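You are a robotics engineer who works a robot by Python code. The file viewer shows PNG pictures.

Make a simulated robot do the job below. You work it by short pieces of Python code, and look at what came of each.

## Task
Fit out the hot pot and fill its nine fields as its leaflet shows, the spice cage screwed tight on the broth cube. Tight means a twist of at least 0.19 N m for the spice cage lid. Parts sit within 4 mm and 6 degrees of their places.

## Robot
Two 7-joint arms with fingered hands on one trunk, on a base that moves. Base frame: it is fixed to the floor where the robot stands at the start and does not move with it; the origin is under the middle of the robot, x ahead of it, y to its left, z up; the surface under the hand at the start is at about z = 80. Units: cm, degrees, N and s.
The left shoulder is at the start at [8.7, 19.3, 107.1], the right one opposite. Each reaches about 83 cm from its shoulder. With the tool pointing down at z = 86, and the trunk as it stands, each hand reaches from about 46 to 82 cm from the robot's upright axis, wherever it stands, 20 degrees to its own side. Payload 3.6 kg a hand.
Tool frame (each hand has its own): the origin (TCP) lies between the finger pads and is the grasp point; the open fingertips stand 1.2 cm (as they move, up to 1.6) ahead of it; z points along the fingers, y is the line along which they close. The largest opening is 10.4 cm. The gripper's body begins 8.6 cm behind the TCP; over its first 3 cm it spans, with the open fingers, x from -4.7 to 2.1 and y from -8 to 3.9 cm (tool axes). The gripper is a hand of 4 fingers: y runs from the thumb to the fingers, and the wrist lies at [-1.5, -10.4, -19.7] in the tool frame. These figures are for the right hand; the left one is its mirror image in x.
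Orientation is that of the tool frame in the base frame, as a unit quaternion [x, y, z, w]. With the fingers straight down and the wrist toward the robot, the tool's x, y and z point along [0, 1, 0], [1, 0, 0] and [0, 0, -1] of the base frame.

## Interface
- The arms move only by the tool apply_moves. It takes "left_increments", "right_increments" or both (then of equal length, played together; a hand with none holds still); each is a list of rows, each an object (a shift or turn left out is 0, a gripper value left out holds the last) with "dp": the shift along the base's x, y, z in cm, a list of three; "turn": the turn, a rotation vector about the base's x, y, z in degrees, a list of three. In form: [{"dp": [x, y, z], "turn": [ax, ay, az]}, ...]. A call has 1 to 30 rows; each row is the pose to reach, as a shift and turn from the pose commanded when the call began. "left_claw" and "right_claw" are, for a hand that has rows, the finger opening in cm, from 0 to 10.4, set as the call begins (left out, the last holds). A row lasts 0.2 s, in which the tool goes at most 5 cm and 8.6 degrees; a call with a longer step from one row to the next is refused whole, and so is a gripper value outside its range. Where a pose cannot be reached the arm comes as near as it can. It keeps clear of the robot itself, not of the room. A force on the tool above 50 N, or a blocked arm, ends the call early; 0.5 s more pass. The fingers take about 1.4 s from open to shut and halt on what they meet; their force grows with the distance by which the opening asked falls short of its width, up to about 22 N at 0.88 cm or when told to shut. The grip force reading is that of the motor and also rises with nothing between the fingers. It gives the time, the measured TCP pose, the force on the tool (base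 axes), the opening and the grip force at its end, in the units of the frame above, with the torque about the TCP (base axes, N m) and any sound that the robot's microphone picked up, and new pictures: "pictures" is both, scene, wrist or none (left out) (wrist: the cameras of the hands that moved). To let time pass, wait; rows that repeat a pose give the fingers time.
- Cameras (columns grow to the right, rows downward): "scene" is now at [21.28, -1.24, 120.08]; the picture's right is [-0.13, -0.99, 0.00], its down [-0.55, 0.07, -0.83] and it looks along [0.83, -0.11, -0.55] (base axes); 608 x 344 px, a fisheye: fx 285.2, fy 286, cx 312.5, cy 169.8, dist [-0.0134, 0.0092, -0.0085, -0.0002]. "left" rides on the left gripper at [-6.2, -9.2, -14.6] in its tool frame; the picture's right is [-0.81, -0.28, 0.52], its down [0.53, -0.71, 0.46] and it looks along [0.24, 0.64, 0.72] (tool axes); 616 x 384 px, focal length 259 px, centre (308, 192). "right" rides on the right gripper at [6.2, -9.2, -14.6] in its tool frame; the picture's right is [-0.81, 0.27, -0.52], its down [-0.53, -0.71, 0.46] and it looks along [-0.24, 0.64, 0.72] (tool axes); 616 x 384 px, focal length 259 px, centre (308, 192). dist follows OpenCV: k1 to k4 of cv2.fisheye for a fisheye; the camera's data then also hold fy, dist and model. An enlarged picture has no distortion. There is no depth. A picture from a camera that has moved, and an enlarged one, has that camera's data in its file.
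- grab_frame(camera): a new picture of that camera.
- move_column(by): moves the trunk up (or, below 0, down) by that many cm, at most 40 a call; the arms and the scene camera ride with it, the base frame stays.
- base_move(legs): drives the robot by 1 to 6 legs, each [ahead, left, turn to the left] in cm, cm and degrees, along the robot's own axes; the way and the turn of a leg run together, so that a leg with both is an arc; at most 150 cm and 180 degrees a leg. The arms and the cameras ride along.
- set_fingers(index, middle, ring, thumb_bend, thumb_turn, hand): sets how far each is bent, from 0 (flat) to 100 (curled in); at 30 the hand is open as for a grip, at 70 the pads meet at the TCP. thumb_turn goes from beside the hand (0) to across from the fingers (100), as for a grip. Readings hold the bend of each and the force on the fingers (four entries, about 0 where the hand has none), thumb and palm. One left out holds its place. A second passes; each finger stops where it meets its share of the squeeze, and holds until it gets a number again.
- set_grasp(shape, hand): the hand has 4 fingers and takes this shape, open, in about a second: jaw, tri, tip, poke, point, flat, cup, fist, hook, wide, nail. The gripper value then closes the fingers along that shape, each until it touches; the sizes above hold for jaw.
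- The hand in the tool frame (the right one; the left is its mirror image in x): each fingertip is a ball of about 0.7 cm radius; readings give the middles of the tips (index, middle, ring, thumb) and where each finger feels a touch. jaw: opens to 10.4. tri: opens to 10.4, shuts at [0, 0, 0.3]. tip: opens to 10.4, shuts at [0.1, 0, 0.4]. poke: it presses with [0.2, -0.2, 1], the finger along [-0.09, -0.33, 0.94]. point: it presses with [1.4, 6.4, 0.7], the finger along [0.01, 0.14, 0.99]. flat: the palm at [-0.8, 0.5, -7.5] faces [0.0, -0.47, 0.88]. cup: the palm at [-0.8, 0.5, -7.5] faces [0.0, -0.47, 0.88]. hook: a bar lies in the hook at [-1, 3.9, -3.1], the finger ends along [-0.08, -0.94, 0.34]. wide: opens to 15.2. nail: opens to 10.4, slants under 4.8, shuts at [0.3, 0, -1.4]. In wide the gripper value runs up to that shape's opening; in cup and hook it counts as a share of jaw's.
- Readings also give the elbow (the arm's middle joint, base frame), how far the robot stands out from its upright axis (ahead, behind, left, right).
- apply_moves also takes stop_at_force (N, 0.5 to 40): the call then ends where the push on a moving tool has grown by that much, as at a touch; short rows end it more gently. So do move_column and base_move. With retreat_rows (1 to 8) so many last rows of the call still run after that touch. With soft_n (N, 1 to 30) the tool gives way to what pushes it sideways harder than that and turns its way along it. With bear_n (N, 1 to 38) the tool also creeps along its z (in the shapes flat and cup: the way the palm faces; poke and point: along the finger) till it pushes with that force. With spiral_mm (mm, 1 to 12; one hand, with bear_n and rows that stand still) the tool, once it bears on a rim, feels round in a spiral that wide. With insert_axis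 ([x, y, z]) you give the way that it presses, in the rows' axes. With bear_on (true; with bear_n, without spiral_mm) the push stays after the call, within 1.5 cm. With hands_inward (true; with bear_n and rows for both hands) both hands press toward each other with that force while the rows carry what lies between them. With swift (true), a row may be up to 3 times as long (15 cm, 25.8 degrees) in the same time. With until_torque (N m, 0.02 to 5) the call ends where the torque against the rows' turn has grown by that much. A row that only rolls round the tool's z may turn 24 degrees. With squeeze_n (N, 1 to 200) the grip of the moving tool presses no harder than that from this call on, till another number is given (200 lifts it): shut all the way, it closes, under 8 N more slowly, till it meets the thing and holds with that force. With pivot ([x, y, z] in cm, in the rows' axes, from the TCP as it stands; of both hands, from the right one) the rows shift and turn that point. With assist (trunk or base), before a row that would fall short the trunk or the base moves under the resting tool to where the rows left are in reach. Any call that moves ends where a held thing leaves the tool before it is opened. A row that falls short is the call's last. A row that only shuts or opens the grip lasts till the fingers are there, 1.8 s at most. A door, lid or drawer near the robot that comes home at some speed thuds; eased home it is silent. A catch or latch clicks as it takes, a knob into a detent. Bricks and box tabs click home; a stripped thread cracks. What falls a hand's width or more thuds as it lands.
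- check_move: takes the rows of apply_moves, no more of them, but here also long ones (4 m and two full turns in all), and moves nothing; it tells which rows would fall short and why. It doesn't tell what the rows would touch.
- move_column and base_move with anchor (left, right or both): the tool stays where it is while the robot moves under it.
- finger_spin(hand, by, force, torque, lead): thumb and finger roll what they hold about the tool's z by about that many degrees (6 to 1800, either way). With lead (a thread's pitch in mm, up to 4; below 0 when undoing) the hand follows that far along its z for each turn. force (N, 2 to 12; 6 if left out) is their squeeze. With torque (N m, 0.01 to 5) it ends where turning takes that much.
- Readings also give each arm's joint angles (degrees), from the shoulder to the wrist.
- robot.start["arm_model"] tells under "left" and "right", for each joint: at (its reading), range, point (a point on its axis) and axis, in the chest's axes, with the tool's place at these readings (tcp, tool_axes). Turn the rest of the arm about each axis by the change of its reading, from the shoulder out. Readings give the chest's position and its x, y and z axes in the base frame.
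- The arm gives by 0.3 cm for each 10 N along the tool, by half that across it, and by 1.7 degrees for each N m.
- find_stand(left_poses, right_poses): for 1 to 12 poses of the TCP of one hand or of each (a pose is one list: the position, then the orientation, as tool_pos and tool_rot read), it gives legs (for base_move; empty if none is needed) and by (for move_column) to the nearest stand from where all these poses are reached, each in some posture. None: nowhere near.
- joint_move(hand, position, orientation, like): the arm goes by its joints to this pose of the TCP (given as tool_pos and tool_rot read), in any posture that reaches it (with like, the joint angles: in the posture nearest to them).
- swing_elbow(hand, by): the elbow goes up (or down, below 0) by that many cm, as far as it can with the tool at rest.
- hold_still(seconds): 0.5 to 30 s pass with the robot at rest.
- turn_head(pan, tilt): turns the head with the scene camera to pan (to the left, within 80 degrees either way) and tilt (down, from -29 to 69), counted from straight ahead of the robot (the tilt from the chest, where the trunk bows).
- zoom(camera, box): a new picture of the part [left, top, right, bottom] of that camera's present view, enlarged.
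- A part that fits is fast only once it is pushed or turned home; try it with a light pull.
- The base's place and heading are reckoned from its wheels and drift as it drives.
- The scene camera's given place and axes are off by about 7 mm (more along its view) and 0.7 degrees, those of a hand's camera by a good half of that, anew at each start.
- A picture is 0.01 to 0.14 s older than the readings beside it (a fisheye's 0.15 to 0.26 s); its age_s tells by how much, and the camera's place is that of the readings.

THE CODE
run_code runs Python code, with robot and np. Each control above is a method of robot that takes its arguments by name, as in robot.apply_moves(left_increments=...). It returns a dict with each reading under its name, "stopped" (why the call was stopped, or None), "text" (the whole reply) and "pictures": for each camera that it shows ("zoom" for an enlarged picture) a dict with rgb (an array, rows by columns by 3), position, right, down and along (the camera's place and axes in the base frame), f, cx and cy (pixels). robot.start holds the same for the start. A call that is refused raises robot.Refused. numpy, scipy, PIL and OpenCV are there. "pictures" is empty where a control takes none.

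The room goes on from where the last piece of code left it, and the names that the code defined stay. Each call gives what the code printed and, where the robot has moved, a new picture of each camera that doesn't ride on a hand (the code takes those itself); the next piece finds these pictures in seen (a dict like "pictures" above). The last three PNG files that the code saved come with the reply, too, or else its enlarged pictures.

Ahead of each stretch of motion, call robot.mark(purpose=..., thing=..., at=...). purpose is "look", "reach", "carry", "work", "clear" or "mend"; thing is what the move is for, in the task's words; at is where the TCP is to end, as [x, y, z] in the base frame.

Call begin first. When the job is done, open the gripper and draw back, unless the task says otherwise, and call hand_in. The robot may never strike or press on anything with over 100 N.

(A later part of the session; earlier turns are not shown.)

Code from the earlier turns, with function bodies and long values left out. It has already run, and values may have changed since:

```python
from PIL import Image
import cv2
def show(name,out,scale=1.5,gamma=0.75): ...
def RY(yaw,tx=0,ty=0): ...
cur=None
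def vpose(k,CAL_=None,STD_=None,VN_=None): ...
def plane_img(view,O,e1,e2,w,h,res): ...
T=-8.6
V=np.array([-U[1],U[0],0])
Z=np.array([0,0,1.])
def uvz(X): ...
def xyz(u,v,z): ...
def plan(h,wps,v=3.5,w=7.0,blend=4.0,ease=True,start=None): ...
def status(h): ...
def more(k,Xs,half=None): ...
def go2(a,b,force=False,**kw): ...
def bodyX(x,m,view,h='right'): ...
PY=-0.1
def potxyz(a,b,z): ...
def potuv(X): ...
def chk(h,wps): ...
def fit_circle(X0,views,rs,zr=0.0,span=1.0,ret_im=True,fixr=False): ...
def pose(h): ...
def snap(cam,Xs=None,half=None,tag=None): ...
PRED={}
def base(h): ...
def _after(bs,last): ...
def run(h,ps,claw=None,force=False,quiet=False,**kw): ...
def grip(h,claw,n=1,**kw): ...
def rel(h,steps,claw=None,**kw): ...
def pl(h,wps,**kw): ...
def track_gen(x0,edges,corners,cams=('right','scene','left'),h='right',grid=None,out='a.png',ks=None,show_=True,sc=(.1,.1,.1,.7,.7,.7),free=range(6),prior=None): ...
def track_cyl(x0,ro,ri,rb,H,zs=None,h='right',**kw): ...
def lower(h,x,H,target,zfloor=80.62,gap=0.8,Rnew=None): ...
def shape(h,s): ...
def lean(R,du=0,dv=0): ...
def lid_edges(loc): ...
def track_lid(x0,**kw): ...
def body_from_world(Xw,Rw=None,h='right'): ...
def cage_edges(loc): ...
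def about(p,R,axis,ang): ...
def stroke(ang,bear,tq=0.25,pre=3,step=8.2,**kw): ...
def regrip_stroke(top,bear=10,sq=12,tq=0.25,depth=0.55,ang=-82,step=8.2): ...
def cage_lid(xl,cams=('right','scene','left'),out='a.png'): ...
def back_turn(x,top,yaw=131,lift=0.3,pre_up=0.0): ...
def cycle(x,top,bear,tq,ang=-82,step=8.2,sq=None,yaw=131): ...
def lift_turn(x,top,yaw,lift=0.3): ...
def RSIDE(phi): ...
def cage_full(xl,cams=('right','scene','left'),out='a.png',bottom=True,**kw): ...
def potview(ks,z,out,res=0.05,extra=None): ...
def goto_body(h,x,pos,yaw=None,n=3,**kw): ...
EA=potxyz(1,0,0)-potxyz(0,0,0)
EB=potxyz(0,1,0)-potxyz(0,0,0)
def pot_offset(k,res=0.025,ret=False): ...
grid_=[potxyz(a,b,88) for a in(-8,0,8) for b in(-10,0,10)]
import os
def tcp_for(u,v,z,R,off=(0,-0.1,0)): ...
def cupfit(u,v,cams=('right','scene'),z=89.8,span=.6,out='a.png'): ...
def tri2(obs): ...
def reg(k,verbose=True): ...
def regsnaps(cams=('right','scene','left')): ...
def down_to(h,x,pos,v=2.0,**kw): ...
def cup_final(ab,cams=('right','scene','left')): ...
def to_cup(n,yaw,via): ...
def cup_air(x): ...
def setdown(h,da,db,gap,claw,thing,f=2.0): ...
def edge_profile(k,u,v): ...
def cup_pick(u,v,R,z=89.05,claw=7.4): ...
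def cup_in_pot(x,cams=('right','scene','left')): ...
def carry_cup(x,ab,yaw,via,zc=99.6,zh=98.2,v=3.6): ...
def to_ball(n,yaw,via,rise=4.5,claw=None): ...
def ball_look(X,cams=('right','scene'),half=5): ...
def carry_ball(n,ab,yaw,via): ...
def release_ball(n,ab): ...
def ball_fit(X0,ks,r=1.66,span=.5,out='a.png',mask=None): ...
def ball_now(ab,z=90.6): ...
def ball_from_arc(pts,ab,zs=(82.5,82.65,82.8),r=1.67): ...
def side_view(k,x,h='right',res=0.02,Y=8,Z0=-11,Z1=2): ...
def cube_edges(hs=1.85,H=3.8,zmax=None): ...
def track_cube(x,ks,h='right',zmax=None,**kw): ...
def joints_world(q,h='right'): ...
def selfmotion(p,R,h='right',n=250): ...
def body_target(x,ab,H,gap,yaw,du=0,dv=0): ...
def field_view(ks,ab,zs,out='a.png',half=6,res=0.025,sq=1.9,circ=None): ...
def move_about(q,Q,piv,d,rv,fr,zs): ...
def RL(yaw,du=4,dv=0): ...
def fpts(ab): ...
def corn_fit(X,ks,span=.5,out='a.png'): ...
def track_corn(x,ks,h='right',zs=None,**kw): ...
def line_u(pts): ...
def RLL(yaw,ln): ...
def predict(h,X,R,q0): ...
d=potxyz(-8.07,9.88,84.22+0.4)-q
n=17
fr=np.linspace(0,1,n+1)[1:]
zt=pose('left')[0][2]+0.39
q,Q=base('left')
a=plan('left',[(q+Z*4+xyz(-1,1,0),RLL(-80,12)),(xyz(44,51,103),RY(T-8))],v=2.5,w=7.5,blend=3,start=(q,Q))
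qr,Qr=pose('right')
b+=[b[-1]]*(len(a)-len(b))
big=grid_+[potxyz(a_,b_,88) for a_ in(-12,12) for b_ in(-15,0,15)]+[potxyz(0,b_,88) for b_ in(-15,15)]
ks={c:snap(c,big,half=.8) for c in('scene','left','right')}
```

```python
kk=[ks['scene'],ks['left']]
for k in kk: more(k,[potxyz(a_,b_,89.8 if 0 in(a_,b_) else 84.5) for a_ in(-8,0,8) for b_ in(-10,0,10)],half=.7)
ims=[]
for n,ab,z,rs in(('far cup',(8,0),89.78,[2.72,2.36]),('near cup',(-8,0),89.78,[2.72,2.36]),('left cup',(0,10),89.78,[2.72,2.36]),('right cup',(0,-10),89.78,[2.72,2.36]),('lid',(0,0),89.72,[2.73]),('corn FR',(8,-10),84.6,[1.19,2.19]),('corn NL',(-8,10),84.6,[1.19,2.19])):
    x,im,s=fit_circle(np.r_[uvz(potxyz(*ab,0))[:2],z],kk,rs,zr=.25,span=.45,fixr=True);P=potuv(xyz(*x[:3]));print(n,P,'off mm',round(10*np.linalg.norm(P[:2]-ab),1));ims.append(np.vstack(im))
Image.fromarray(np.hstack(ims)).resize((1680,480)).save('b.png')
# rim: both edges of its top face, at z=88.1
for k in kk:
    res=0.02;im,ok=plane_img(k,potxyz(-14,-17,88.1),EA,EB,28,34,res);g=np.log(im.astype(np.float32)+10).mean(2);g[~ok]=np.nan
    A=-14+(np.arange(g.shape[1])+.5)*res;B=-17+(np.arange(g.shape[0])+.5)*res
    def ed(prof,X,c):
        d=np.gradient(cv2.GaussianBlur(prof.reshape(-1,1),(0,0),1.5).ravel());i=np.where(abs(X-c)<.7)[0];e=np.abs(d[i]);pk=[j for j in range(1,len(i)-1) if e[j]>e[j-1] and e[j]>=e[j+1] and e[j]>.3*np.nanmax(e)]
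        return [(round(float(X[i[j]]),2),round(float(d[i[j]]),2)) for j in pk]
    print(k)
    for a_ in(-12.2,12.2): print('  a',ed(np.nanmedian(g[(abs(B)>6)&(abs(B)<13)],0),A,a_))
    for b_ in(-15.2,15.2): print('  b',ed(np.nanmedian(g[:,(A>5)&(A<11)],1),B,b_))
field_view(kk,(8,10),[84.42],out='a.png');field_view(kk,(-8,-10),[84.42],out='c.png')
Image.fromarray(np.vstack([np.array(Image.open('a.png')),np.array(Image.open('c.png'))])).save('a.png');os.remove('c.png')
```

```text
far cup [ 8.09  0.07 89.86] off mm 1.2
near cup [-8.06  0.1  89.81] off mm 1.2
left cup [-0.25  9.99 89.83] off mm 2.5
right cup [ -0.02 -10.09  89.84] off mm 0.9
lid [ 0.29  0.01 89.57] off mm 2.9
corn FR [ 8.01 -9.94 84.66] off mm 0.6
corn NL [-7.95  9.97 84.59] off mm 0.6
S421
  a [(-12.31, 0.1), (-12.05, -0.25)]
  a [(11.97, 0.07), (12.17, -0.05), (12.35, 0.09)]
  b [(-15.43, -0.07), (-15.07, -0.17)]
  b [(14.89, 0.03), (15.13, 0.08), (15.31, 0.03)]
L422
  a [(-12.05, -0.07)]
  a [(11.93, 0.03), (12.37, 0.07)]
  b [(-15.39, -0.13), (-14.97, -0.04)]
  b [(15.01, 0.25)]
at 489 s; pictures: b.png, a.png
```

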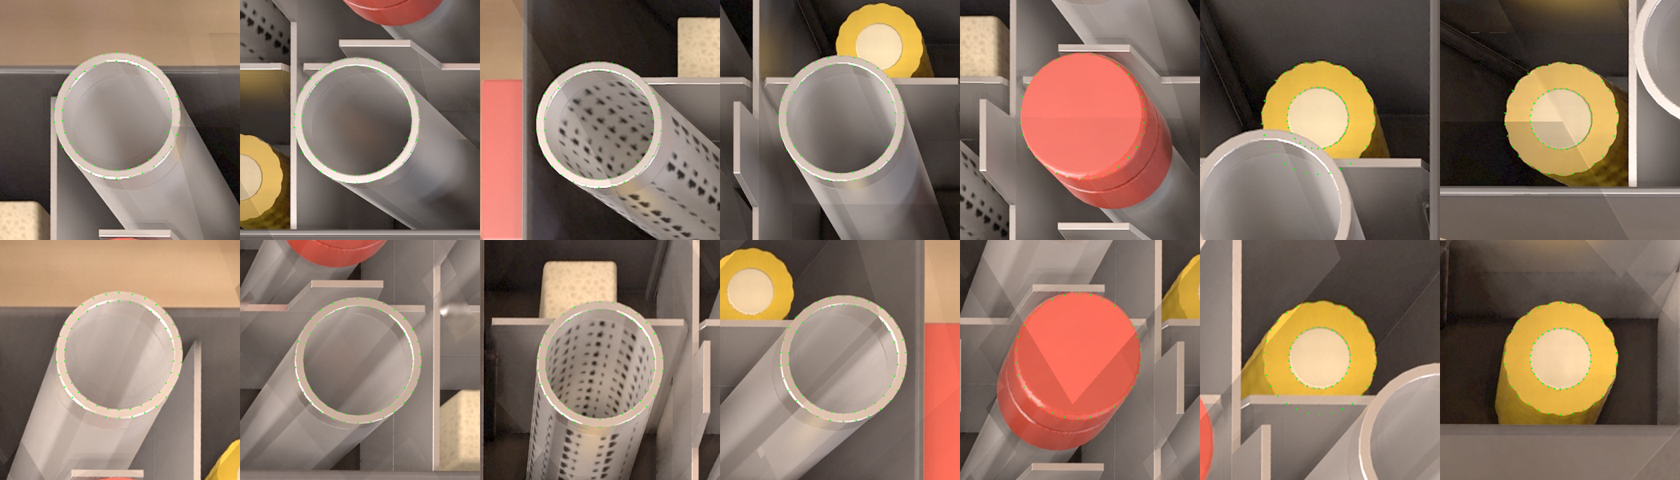

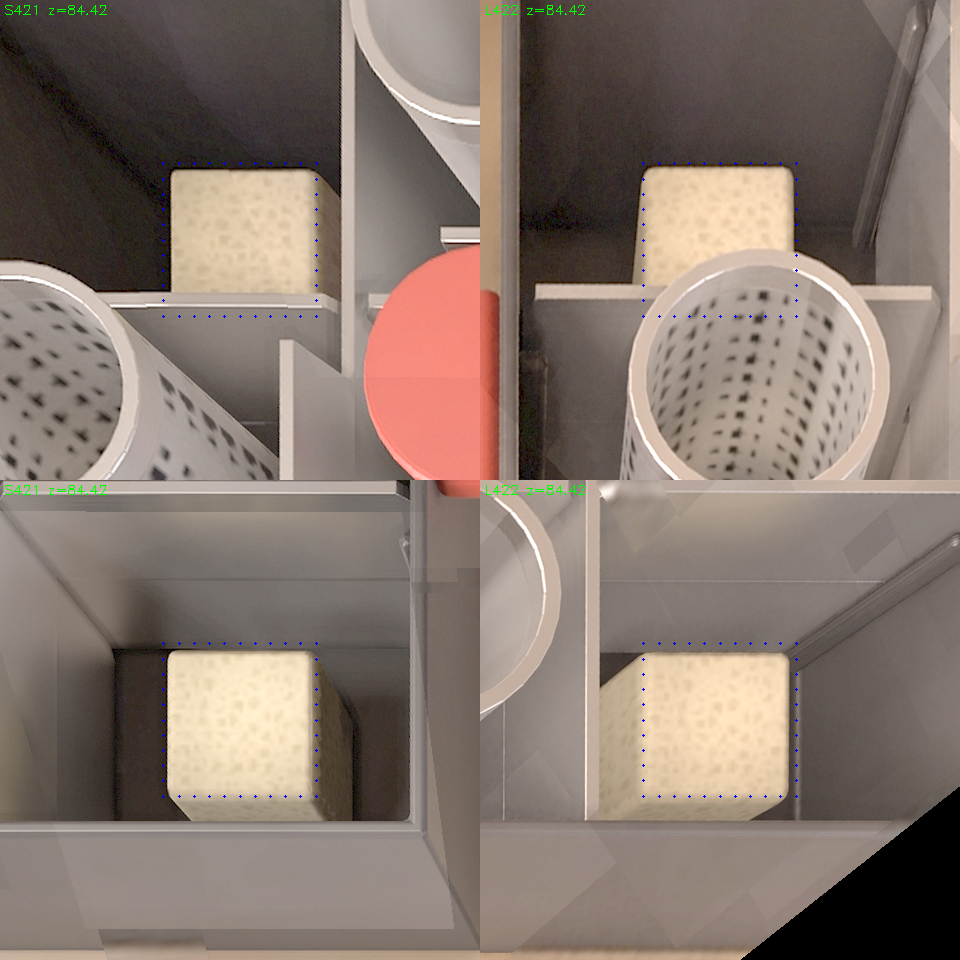

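```python
def ed_cage(loc):
    A=lid_edges(loc);E=[];a0=np.arctan2(loc[1],loc[0]);da=np.arccos(2.35/np.hypot(*loc[:2]))
    for a in(a0+da,a0-da):
        for z in np.linspace(2.5,5,20): E.append(([2.35*np.cos(a),2.35*np.sin(a),z],[0,0,1],.7))
    B=[np.array([e[i] for e in E],float) for i in range(3)];return [np.concatenate([a,b]) for a,b in zip(A,B)]
x0=body_from_world(potxyz(0.15,-0.05,89.75),RY(T+90))
x,k=track_gen(x0,ed_cage,[[a*3.2,b*3.2,z] for a in(-1,1) for b in(-1,1) for z in(0,5)],free=range(3),ks={c:ks[c] for c in('right','scene','left')},grid=[.2,.2,.2,0,0,0])
print('cage',potuv(bodyX(x,np.zeros(3),k)))
# side silhouettes of the lid alone: independent of height
rows_=[];rhs=[]
for c in('right','scene','left'):
    k=ks[c];cc=vpose(k)[0];X0=potxyz(0,0,88.7);d=(X0-cc)*[1,1,0];d/=np.linalg.norm(d);n=np.cross(Z,d);res=.01
    im,ok=plane_img(k,X0-4*n+Z*.7,n,-Z,8,1.4,res);f=im.astype(float);red=np.median((f[...,0]-f[...,1])/(f.sum(2)+1),0);i=np.where(red>(red.max()+np.median(np.r_[red[:60],red[-60:]]))/2-0.02)[0]
    lo,hi=-4+i[0]*res,-4+(i[-1]+1)*res;print(k,round(lo,2),round(hi,2),'mid',round((lo+hi)/2,2),'dir',round(n@EA,2),round(n@EB,2));rows_.append([n@EA,n@EB]);rhs.append((lo+hi)/2)
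print(np.linalg.lstsq(np.array(rows_),np.array(rhs),rcond=None)[:2])
```

```text
t 488.7 x [ 5.18 31.76 12.96 -0.42 -0.01 -4.94] scores [-299, -299, -299, -299, -299, -299]
cage [ 0.35 -0.   89.61]
R423 -3.09 2.46 mid -0.31 dir -0.99 0.1
S421 -3.01 2.56 mid -0.22 dir -0.66 0.75
L422 -2.57 2.95 mid 0.19 dir 0.52 0.86
(array([0.33, 0.01]), array([0.]))
at 489 s; pictures: a.png
```

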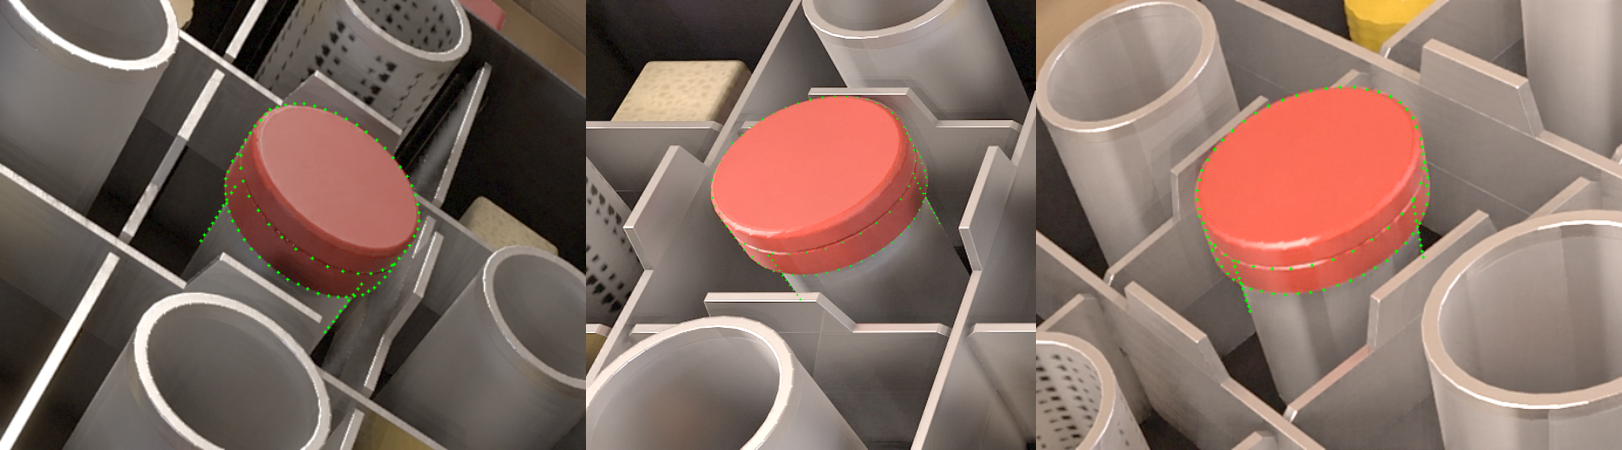

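```python
def lid_sides(ks,z=88.7,ab=(0,0)):
    rows_=[];rhs=[]
    for k in ks:
        cc=vpose(k)[0];X0=potxyz(*ab,z);d=(X0-cc)*[1,1,0];d/=np.linalg.norm(d);n=np.cross(Z,d);res=.01
        im,ok=plane_img(k,X0-4*n+Z*.7,n,-Z,8,1.4,res);f=im.astype(float);red=np.median((f[...,0]-f[...,1])/(f.sum(2)+1),0);i=np.where(red>(red.max()+np.median(np.r_[red[:60],red[-60:]]))/2-0.02)[0]
        lo,hi=-4+i[0]*res,-4+(i[-1]+1)*res;print(k,'width',round(hi-lo,2),'mid',round((lo+hi)/2,2),'dir',round(n@EA,2),round(n@EB,2))
        if abs(hi-lo-5.55)<.12: rows_.append([n@EA,n@EB]);rhs.append((lo+hi)/2)
    if len(rhs)>1: print('lid at',np.array(ab)+np.linalg.lstsq(np.array(rows_),np.array(rhs),rcond=None)[0])
Rl=RY(T+PY+90);Xl=potxyz(0.33,0.0,88.9)-Rl.apply([0.02,-0.13,0.37])
robot.mark(purpose='mend',thing='spice cage',at=[float(a) for a in Xl])
q,Q=base('right');wps=[(Xl+Z*8-V*4,Rl),(Xl+Z*3.3,Rl)]
print(chk('right',wps+[(Xl,Rl)]))
run('right',pl('right',wps,v=3.5,blend=4),claw=6.0)
ks={c:snap(c,grid_,half=.8) for c in('right','scene','left')}
dd=[reg(k) for k in ks.values()];lid_sides(list(ks.values()))
```

```text
every row is in reach
t=491.6 right uvz=[58.68 31.22 92.47] yaw-T=90.09 ztilt(u,v)=[-0.08 -0.2 ] F=[-0.1, 0.3, -0.1] Tq=[0.01, -0.02, -0.03] gap=6.09 grip=0.1 ff=[0.0, 0.1, 0.1, 0.1, 0.0, 0.0] stopped=None
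   tips [[0.02, 3.66, 0.42], [-0.88, -0.42, -4.77], [-2.44, -0.74, -5.49], [0.01, -3.76, 0.33]] q [96.3, 25.7, -49.1, 106.6, 65.9, -85.9, 8.4] elbow [61.77 -4.24 97.6 ] trunk [-32.1, 21.5]
   >> ["right joints allow a turn about the tool's z of: [170.0, -160.0]"]
  R424 a [0.06, 0.09, 0.04, 0.09]  R424 b [0.04, -0.04, -0.01]
  S425 a [0.01, 0.01, 0.04]  S425 b [0.04, 0.01, 0.06, 0.06]
  L426 a [0.14, 0.21]  L426 b [-0.16, -0.06, -0.11]
R424 width 4.39 mid 0.38 dir -0.83 0.55
S425 width 5.56 mid -0.24 dir -0.66 0.75
L426 width 5.51 mid 0.2 dir 0.52 0.86
lid at [0.37 0.  ]
at 492 s; pictures: scene, 3995_zoom.png, 3996_zoom.png, 3997_zoom.png
```

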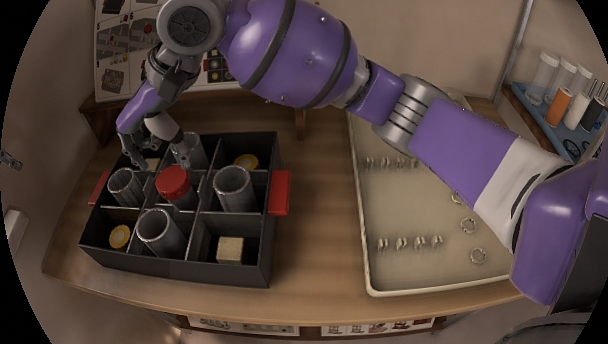

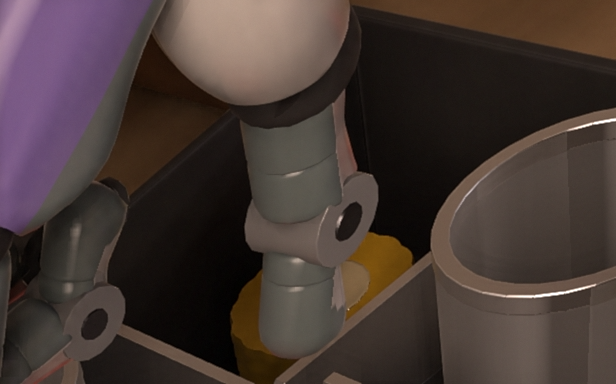

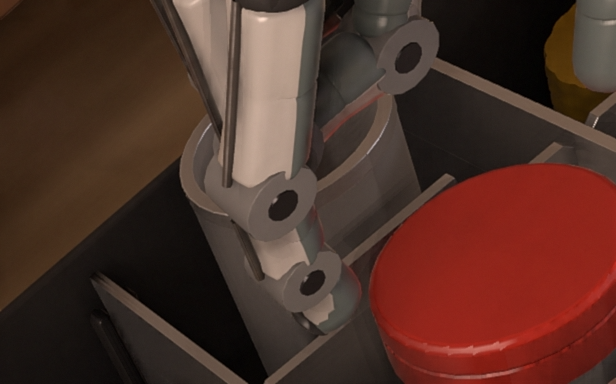

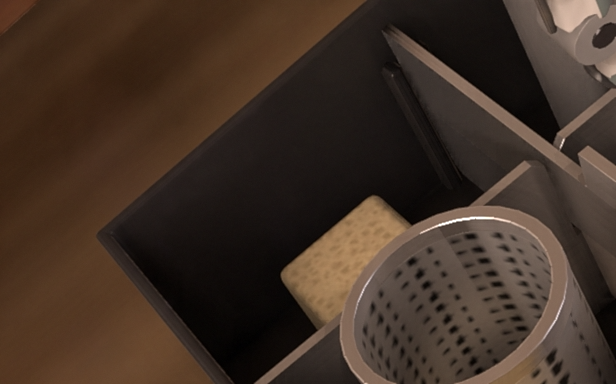

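```python
q,Q=base('right');print(potuv(q));d=potxyz(0.40,0.14,89.3)-q
run('right',[(q+d*[min(1,2*s),min(1,2*s),s],Q) for s in(.14,.29,.44,.59,.74,.89,1)],stop_at_force=2.5)
assert cur['stopped'] is None
grip('right',0,n=1,squeeze_n=9)
ks={c:snap(c,grid_,half=.8) for c in('right','scene','left')}
dd=[reg(k) for k in ks.values()]
def cage_now(ks,x0=None,tilt=True,out='a.png'):
    def ed(loc):
        A=lid_edges(loc);E=[];a0=np.arctan2(loc[1],loc[0]);da=np.arccos(2.35/np.hypot(*loc[:2]))
        for a in(a0+da,a0-da):
            for z in np.linspace(2.5,7,30): E.append(([2.35*np.cos(a),2.35*np.sin(a),z],[0,0,1],.7))
        B=[np.array([e[i] for e in E],float) for i in range(3)];return [np.concatenate([a,b]) for a,b in zip(A,B)]
    x,k=track_gen(x0,ed,[[a*3.2,b*3.2,z] for a in(-1,1) for b in(-1,1) for z in(0,6)],free=range(5 if tilt else 3),ks=ks,grid=[.2,.2,.2,2,2,0],out=out)
    print('   lid top',potuv(bodyX(x,np.zeros(3),k)),'foot',potuv(bodyX(x,np.array([0,0,9.0]),k)));return x
xl=cage_now(ks,body_from_world(potxyz(0.35,0,89.62),RY(T+90)))
```

```text
[ 0.33  0.17 92.54]
t=493.3 right uvz=[58.78 31.15 89.4 ] yaw-T=90.19 ztilt(u,v)=[-0.09 -0.12] F=[-1.0, -1.3, 0.2] Tq=[0.01, 0.0, 0.0] gap=6.12 grip=0.1 ff=[0.0, 0.1, 0.0, 0.0, 0.2, 0.1] stopped=None
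   tips [[0.02, 3.66, 0.42], [-0.88, -0.42, -4.77], [-2.44, -0.74, -5.49], [0.01, -3.76, 0.33]] q [92.6, 26.6, -50.3, 106.6, 63.3, -82.7, 6.9] elbow [61.23 -5.34 95.95] trunk [-32.1, 21.5]
   >> ["right joints allow a turn about the tool's z of: [180.0, -160.0]"]
t=494.6 right uvz=[58.77 31.15 89.38] yaw-T=90.18 ztilt(u,v)=[-0.1  -0.11] F=[-0.4, -0.1, -0.4] Tq=[0.0, 0.03, -0.02] gap=5.0 grip=9.0 ff=[8.4, 0.0, 0.0, 0.0, 8.5, 0.0] stopped=None
   tips [[0.04, 3.05, 0.36], [-0.77, -0.38, -5.18], [-2.57, -0.67, -6.13], [0.01, -3.32, 0.33]] q [92.6, 26.6, -50.3, 106.6, 63.2, -82.7, 6.9] elbow [61.23 -5.34 95.95] trunk [-32.1, 21.5]
   >> ['left_mean force: [0.13, 0.15, 0.19]', 'right_mean force: [-0.02, -0.04, 0.01]', 'right_touch: [[0.01, 2.67, 0.42], -, -, [0.0, -2.8, 0.23]]', "right joints allow a turn about the tool's z of: [180.0, -160.0]"]
  R427 a [-0.06, -0.06, -0.06]  R427 b [-0.06, -0.09, -0.04]
  S428 a [-0.01, 0.01]  S428 b [0.04, 0.01, 0.06]
  L429 a [0.14, 0.21]  L429 b [-0.09, -0.16, -0.06, -0.11]
t 494.6 x [ 0.05  0.03 -0.3   0.59 -0.57  0.18] scores [-255, -255, -255, -255, -255, -254]
   lid top [ 0.31  0.23 89.67] foot [ 0.38  0.12 80.68]
at 495 s; pictures: scene, a.png
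```

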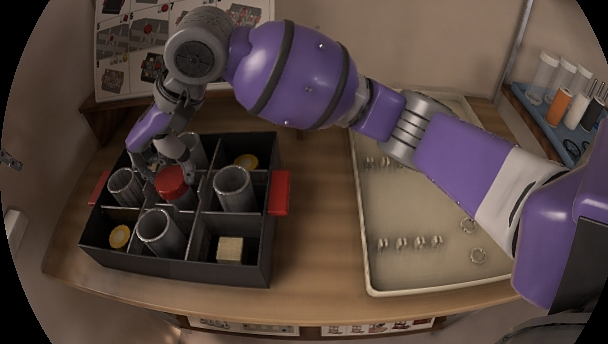

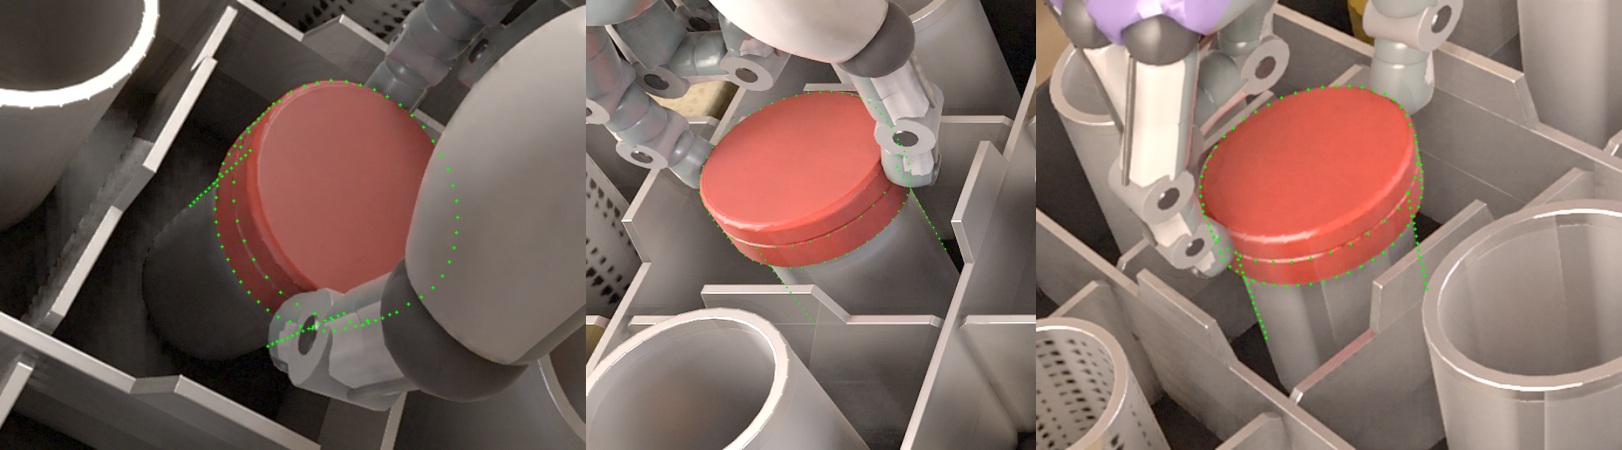

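```python
rel('right',[(0,0,0.2),(-0.12,-0.05,0.34),(-0.26,-0.1,0.34),(-0.36,-0.14,0.3)])
ks={c:snap(c,grid_,half=.8) for c in('right','scene','left')}
dd=[reg(k) for k in ks.values()]
xl=cage_now(ks,xl)
```

```text
t=495.8 right uvz=[58.49 31.14 89.63] yaw-T=90.12 ztilt(u,v)=[ 0.03 -0.17] F=[0.1, 0.1, -0.5] Tq=[0.01, -0.01, -0.01] gap=5.0 grip=9.3 ff=[8.4, 0.1, 0.1, 0.0, 8.4, 0.0] stopped=None
   tips [[0.04, 3.05, 0.36], [-0.84, -0.31, -5.88], [-2.46, -0.46, -6.5], [0.01, -3.32, 0.33]] q [92.7, 26.6, -50.3, 107.5, 63.2, -83.1, 7.7] elbow [61.23 -5.34 95.95] trunk [-32.1, 21.5]
   >> ['right_touch: [[0.01, 2.65, 0.41], -, -, [0.07, -2.8, 0.31]]', "right joints allow a turn about the tool's z of: [180.0, -170.0]"]
  R430 a [0.06, 0.06, 0.06]  R430 b [0.04, 0.01, 0.04]
  S431 a [0.01, 0.01]  S431 b [0.04, 0.04, 0.06]
  L432 a [0.14, 0.21]  L432 b [-0.09, -0.16, -0.06, -0.11]
t 495.8 x [ 0.12 -0.06 -0.3   0.8  -0.18  0.18] scores [-239, -238, -238, -238, -238, -238]
   lid top [-0.04  0.14 89.93] foot [-0.01 -0.01 80.93]
at 496 s; pictures: scene, a.png
```

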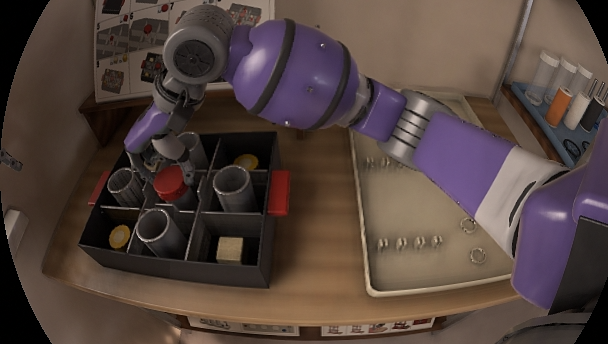

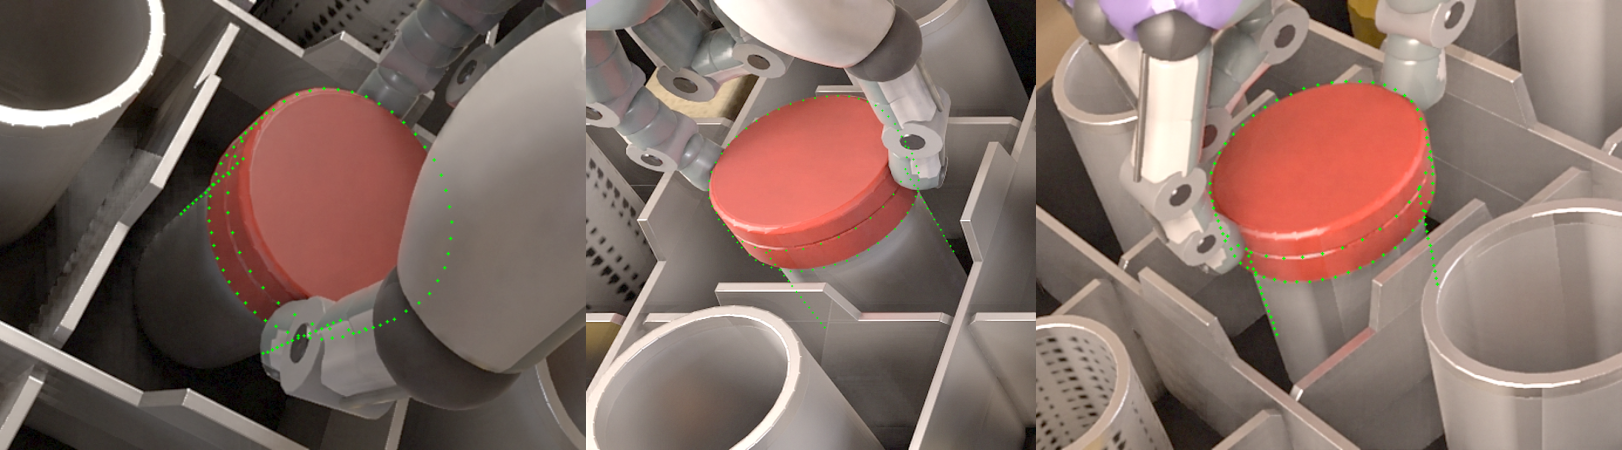

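```python
setdown('right',0.0,-0.02,0.28,6.1,'spice cage')
ks={c:snap(c,grid_,half=.8) for c in('right','scene','left')}
dd=[reg(k) for k in ks.values()]
xl=cage_now(ks,body_from_world(potxyz(0,0,89.62),RY(T+90)),tilt=False)
```

```text
t=497.4 right uvz=[58.45 31.02 89.33] yaw-T=90.16 ztilt(u,v)=[-0.08 -0.15] F=[0.2, 0.4, 0.1] Tq=[-0.02, 0.0, -0.02] gap=4.99 grip=8.6 ff=[8.7, 0.0, 0.0, 0.0, 8.7, 0.0] stopped=stopped in row 5 (right hand): the force on the tool changed by as much as was asked; the commanded pose now lies on the row's line, as far along as the tool got
   tips [[0.04, 3.05, 0.36], [-0.84, -0.31, -5.88], [-2.46, -0.46, -6.5], [0.01, -3.32, 0.33]] q [92.3, 26.8, -50.4, 107.7, 63.0, -82.8, 7.6] elbow [61.21 -5.08 96.18] trunk [-32.2, 21.4]
   >> ['right_touch: [[-0.01, 2.76, 0.4], -, -, [-0.07, -2.77, 0.32]]', "right joints allow a turn about the tool's z of: [180.0, -170.0]", "stopped in row 5 (right hand): the force on the tool changed by as much as was asked; the commanded pose now lies on the row's line, as far along as the tool got"]
t=498.9 right uvz=[58.46 31.02 89.28] yaw-T=90.17 ztilt(u,v)=[-0.09 -0.16] F=[0.2, 0.5, -0.1] Tq=[0.01, 0.0, 0.02] gap=6.01 grip=0.0 ff=[0.1, 0.0, 0.0, 0.1, 0.1, 0.0] stopped=None
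   tips [[0.04, 3.75, 0.42], [-0.89, -0.39, -4.8], [-2.54, -0.71, -5.69], [0.01, -3.93, 0.3]] q [92.2, 26.8, -50.4, 107.6, 63.0, -82.8, 7.5] elbow [61.4  -5.01 95.94] trunk [-32.2, 21.4]
   >> ['left_mean force: [0.26, -0.04, 0.08]', 'right_mean force: [0.01, -0.09, 0.5]', "right joints allow a turn about the tool's z of: [180.0, -170.0]"]
  R433 a [0.01, 0.01, 0.01]  R433 b [0.01, -0.01, -0.01]
  S434 a [0.01, 0.01]  S434 b [0.04, 0.01, 0.06]
  L435 a [0.14, 0.21]  L435 b [-0.14, -0.06, -0.11]
t 498.9 x [ 0.11 -0.06 -0.35 -0.16 -0.09  0.17] scores [-267, -267, -267, -267, -267, -267]
   lid top [-0.06  0.02 89.63] foot [-0.06  0.02 80.63]
at 499 s; pictures: scene, a.png
```

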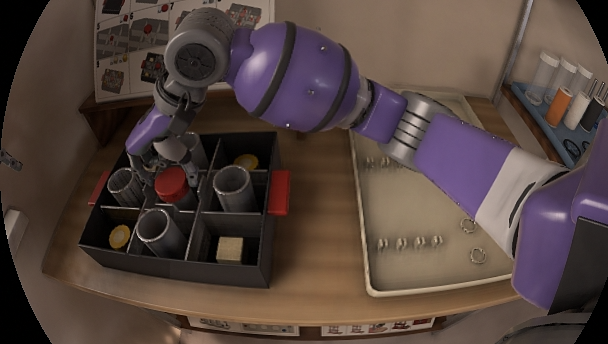

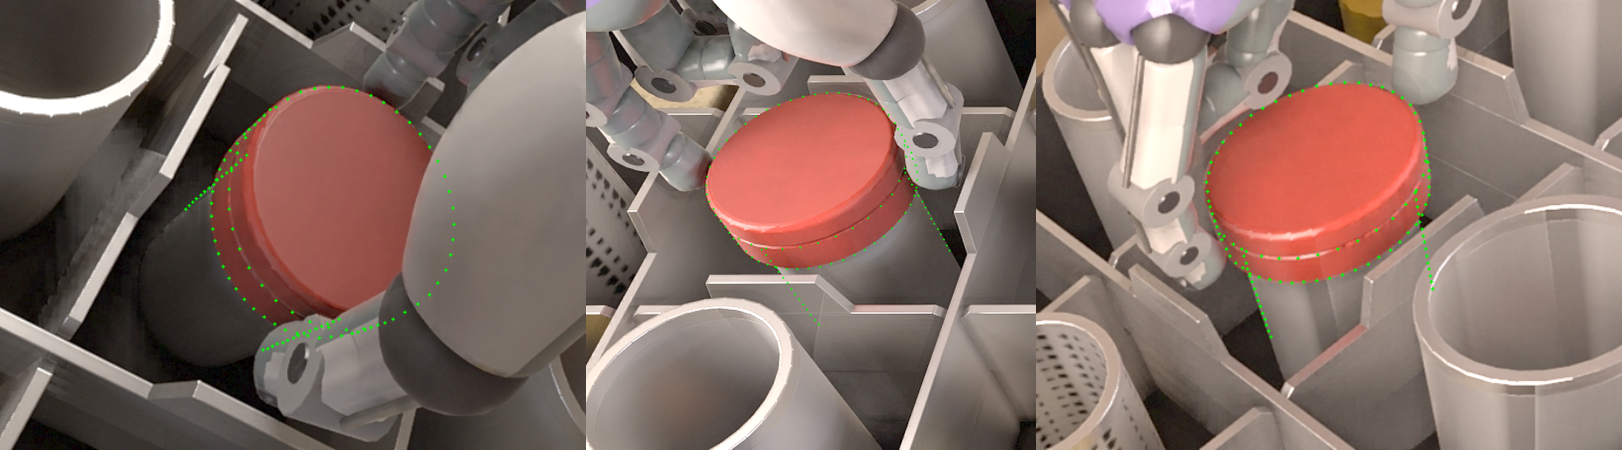

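```python
robot.mark(purpose='clear',thing='spice cage',at=[float(a) for a in xyz(61,0,102)])
rel('right',[(0,0,d) for d in(0.5,1.6,3.2,4.6)],quiet=True)
q,Q=base('right')
run('right',pl('right',[(q+Z*4-V*2,Q),(xyz(61,0,102),RY(T+86))],v=3.5,blend=4),claw=10.0)
ks={c:snap(c,big,half=.8) for c in('scene','left','right')}
for k in ks.values(): reg(k)
lid_sides(list(ks.values()))
kk=list(ks.values())
for k in kk: more(k,[potxyz(a_,b_,89.8 if 0 in(a_,b_) else 84.5) for a_ in(-8,0,8) for b_ in(-10,0,10)],half=.7)
for n,ab,z,rs in(('far cup',(8,0),89.8,[2.72,2.36]),('near cup',(-8,0),89.8,[2.72,2.36]),('left cup',(0,10),89.8,[2.72,2.36]),('right cup',(0,-10),89.8,[2.72,2.36]),('corn FR',(8,-10),84.6,[1.19,2.19]),('corn NL',(-8,10),84.6,[1.19,2.19])):
    x,im,s=fit_circle(np.r_[uvz(potxyz(*ab,0))[:2],z],kk if 'cup' in n else kk[:2],rs,zr=.25,span=.45,fixr=True);P=potuv(xyz(*x[:3]));print(n,P,'off mm',round(10*np.linalg.norm(P[:2]-ab),1))
potview([ks['scene'],ks['left']],87.2,'a.png');status('left')
```

```text
t=503.1 right uvz=[ 60.84   0.   101.92] yaw-T=85.98 ztilt(u,v)=[0.1  0.15] F=[1.1, 0.3, 0.2] Tq=[-0.02, -0.01, -0.02] gap=9.43 grip=0.0 ff=[0.1, 0.0, 0.0, 0.1, 0.0, 0.1] stopped=None
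   tips [[-0.03, 5.77, 0.3], [-0.93, -0.47, -4.78], [-2.54, -0.7, -5.48], [0.05, -5.7, 0.14]] q [51.3, 76.6, 17.7, 128.9, 109.2, -89.3, -7.5] elbow [ 53.9  -32.06 103.89] trunk [-32.2, 21.4]
   >> ["right joints allow a turn about the tool's z of: [40.0, -140.0]"]
  S436 a [-0.11, -0.11]  S436 b [-0.06, -0.06, -0.11, -0.11]
  L437 a [0.19, 0.26]  L437 b [-0.11, -0.16, -0.06, -0.11]
  R438 a [-0.04, 0.01, -0.06, 0.01]  R438 b [0.01, -0.01]
S436 width 5.59 mid 0.08 dir -0.66 0.75
L437 width 5.62 mid 0.01 dir 0.52 0.86
R438 width 5.5 mid 0.06 dir -0.99 0.11
lid at [-0.06  0.05]
far cup [ 8.1   0.05 89.83] off mm 1.2
near cup [-8.06  0.08 89.82] off mm 1.0
left cup [-0.22  9.99 89.79] off mm 2.2
right cup [ -0.04 -10.09  89.86] off mm 1.0
corn FR [ 7.95 -9.91 84.72] off mm 1.0
corn NL [-7.9   9.97 84.54] off mm 1.0
t=503.1 left uvz=[ 44.11  50.97 103.2 ] yaw-T=-8.36 ztilt(u,v)=[0.48 0.09] F=[0.4, 0.7, 0.3] Tq=[0.02, 0.01, 0.0] gap=9.48 grip=0.0 ff=[0.0, 0.0, 0.1, 0.1, 0.0, 0.0] stopped=None
   tips [[-0.01, 5.1, 0.54], [0.86, -0.38, -4.68], [2.53, -0.67, -5.49], [-0.02, -5.53, 0.34]] q [107.3, 64.9, -43.7, 107.5, 93.7, -85.0, -0.7] elbow [  9.55  54.09 107.1 ] trunk [-32.2, 21.4]
   >> ["right joints allow a turn about the tool's z of: [40.0, -140.0]"]
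at 503 s; pictures: scene, a.png
```

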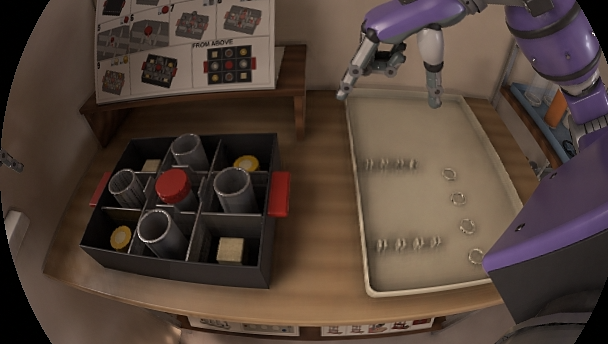

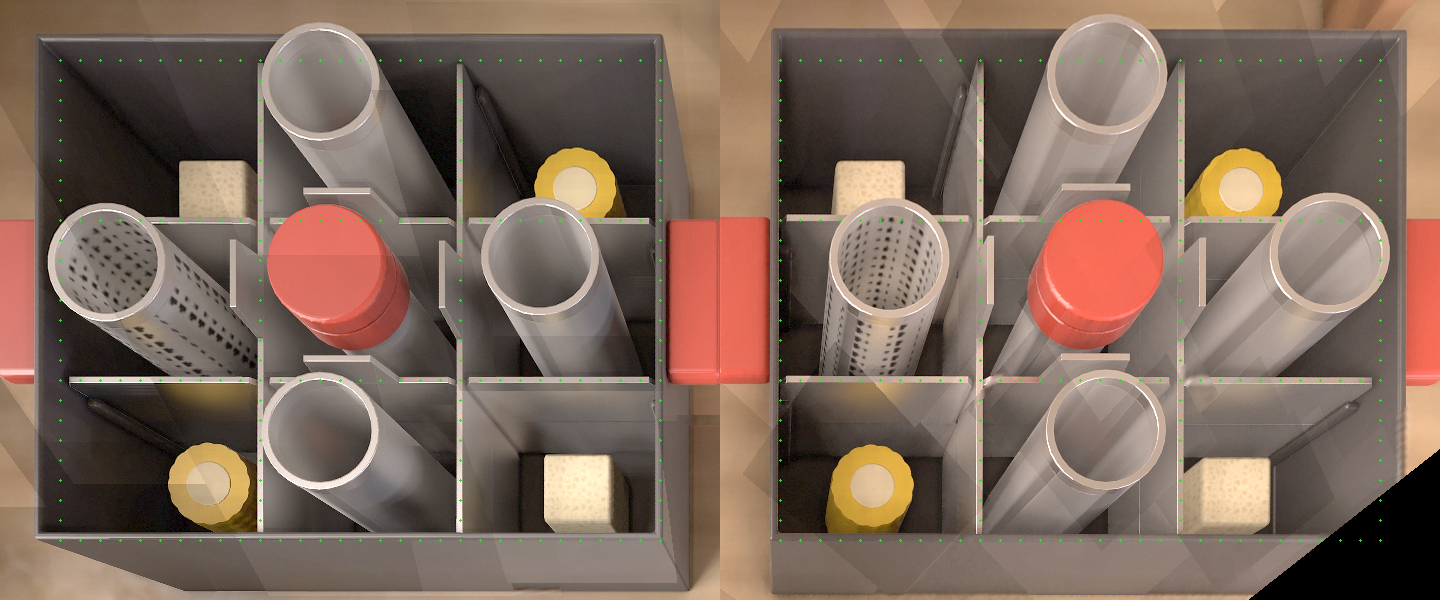

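Request:
hand_in()

```text
Handed in.
```

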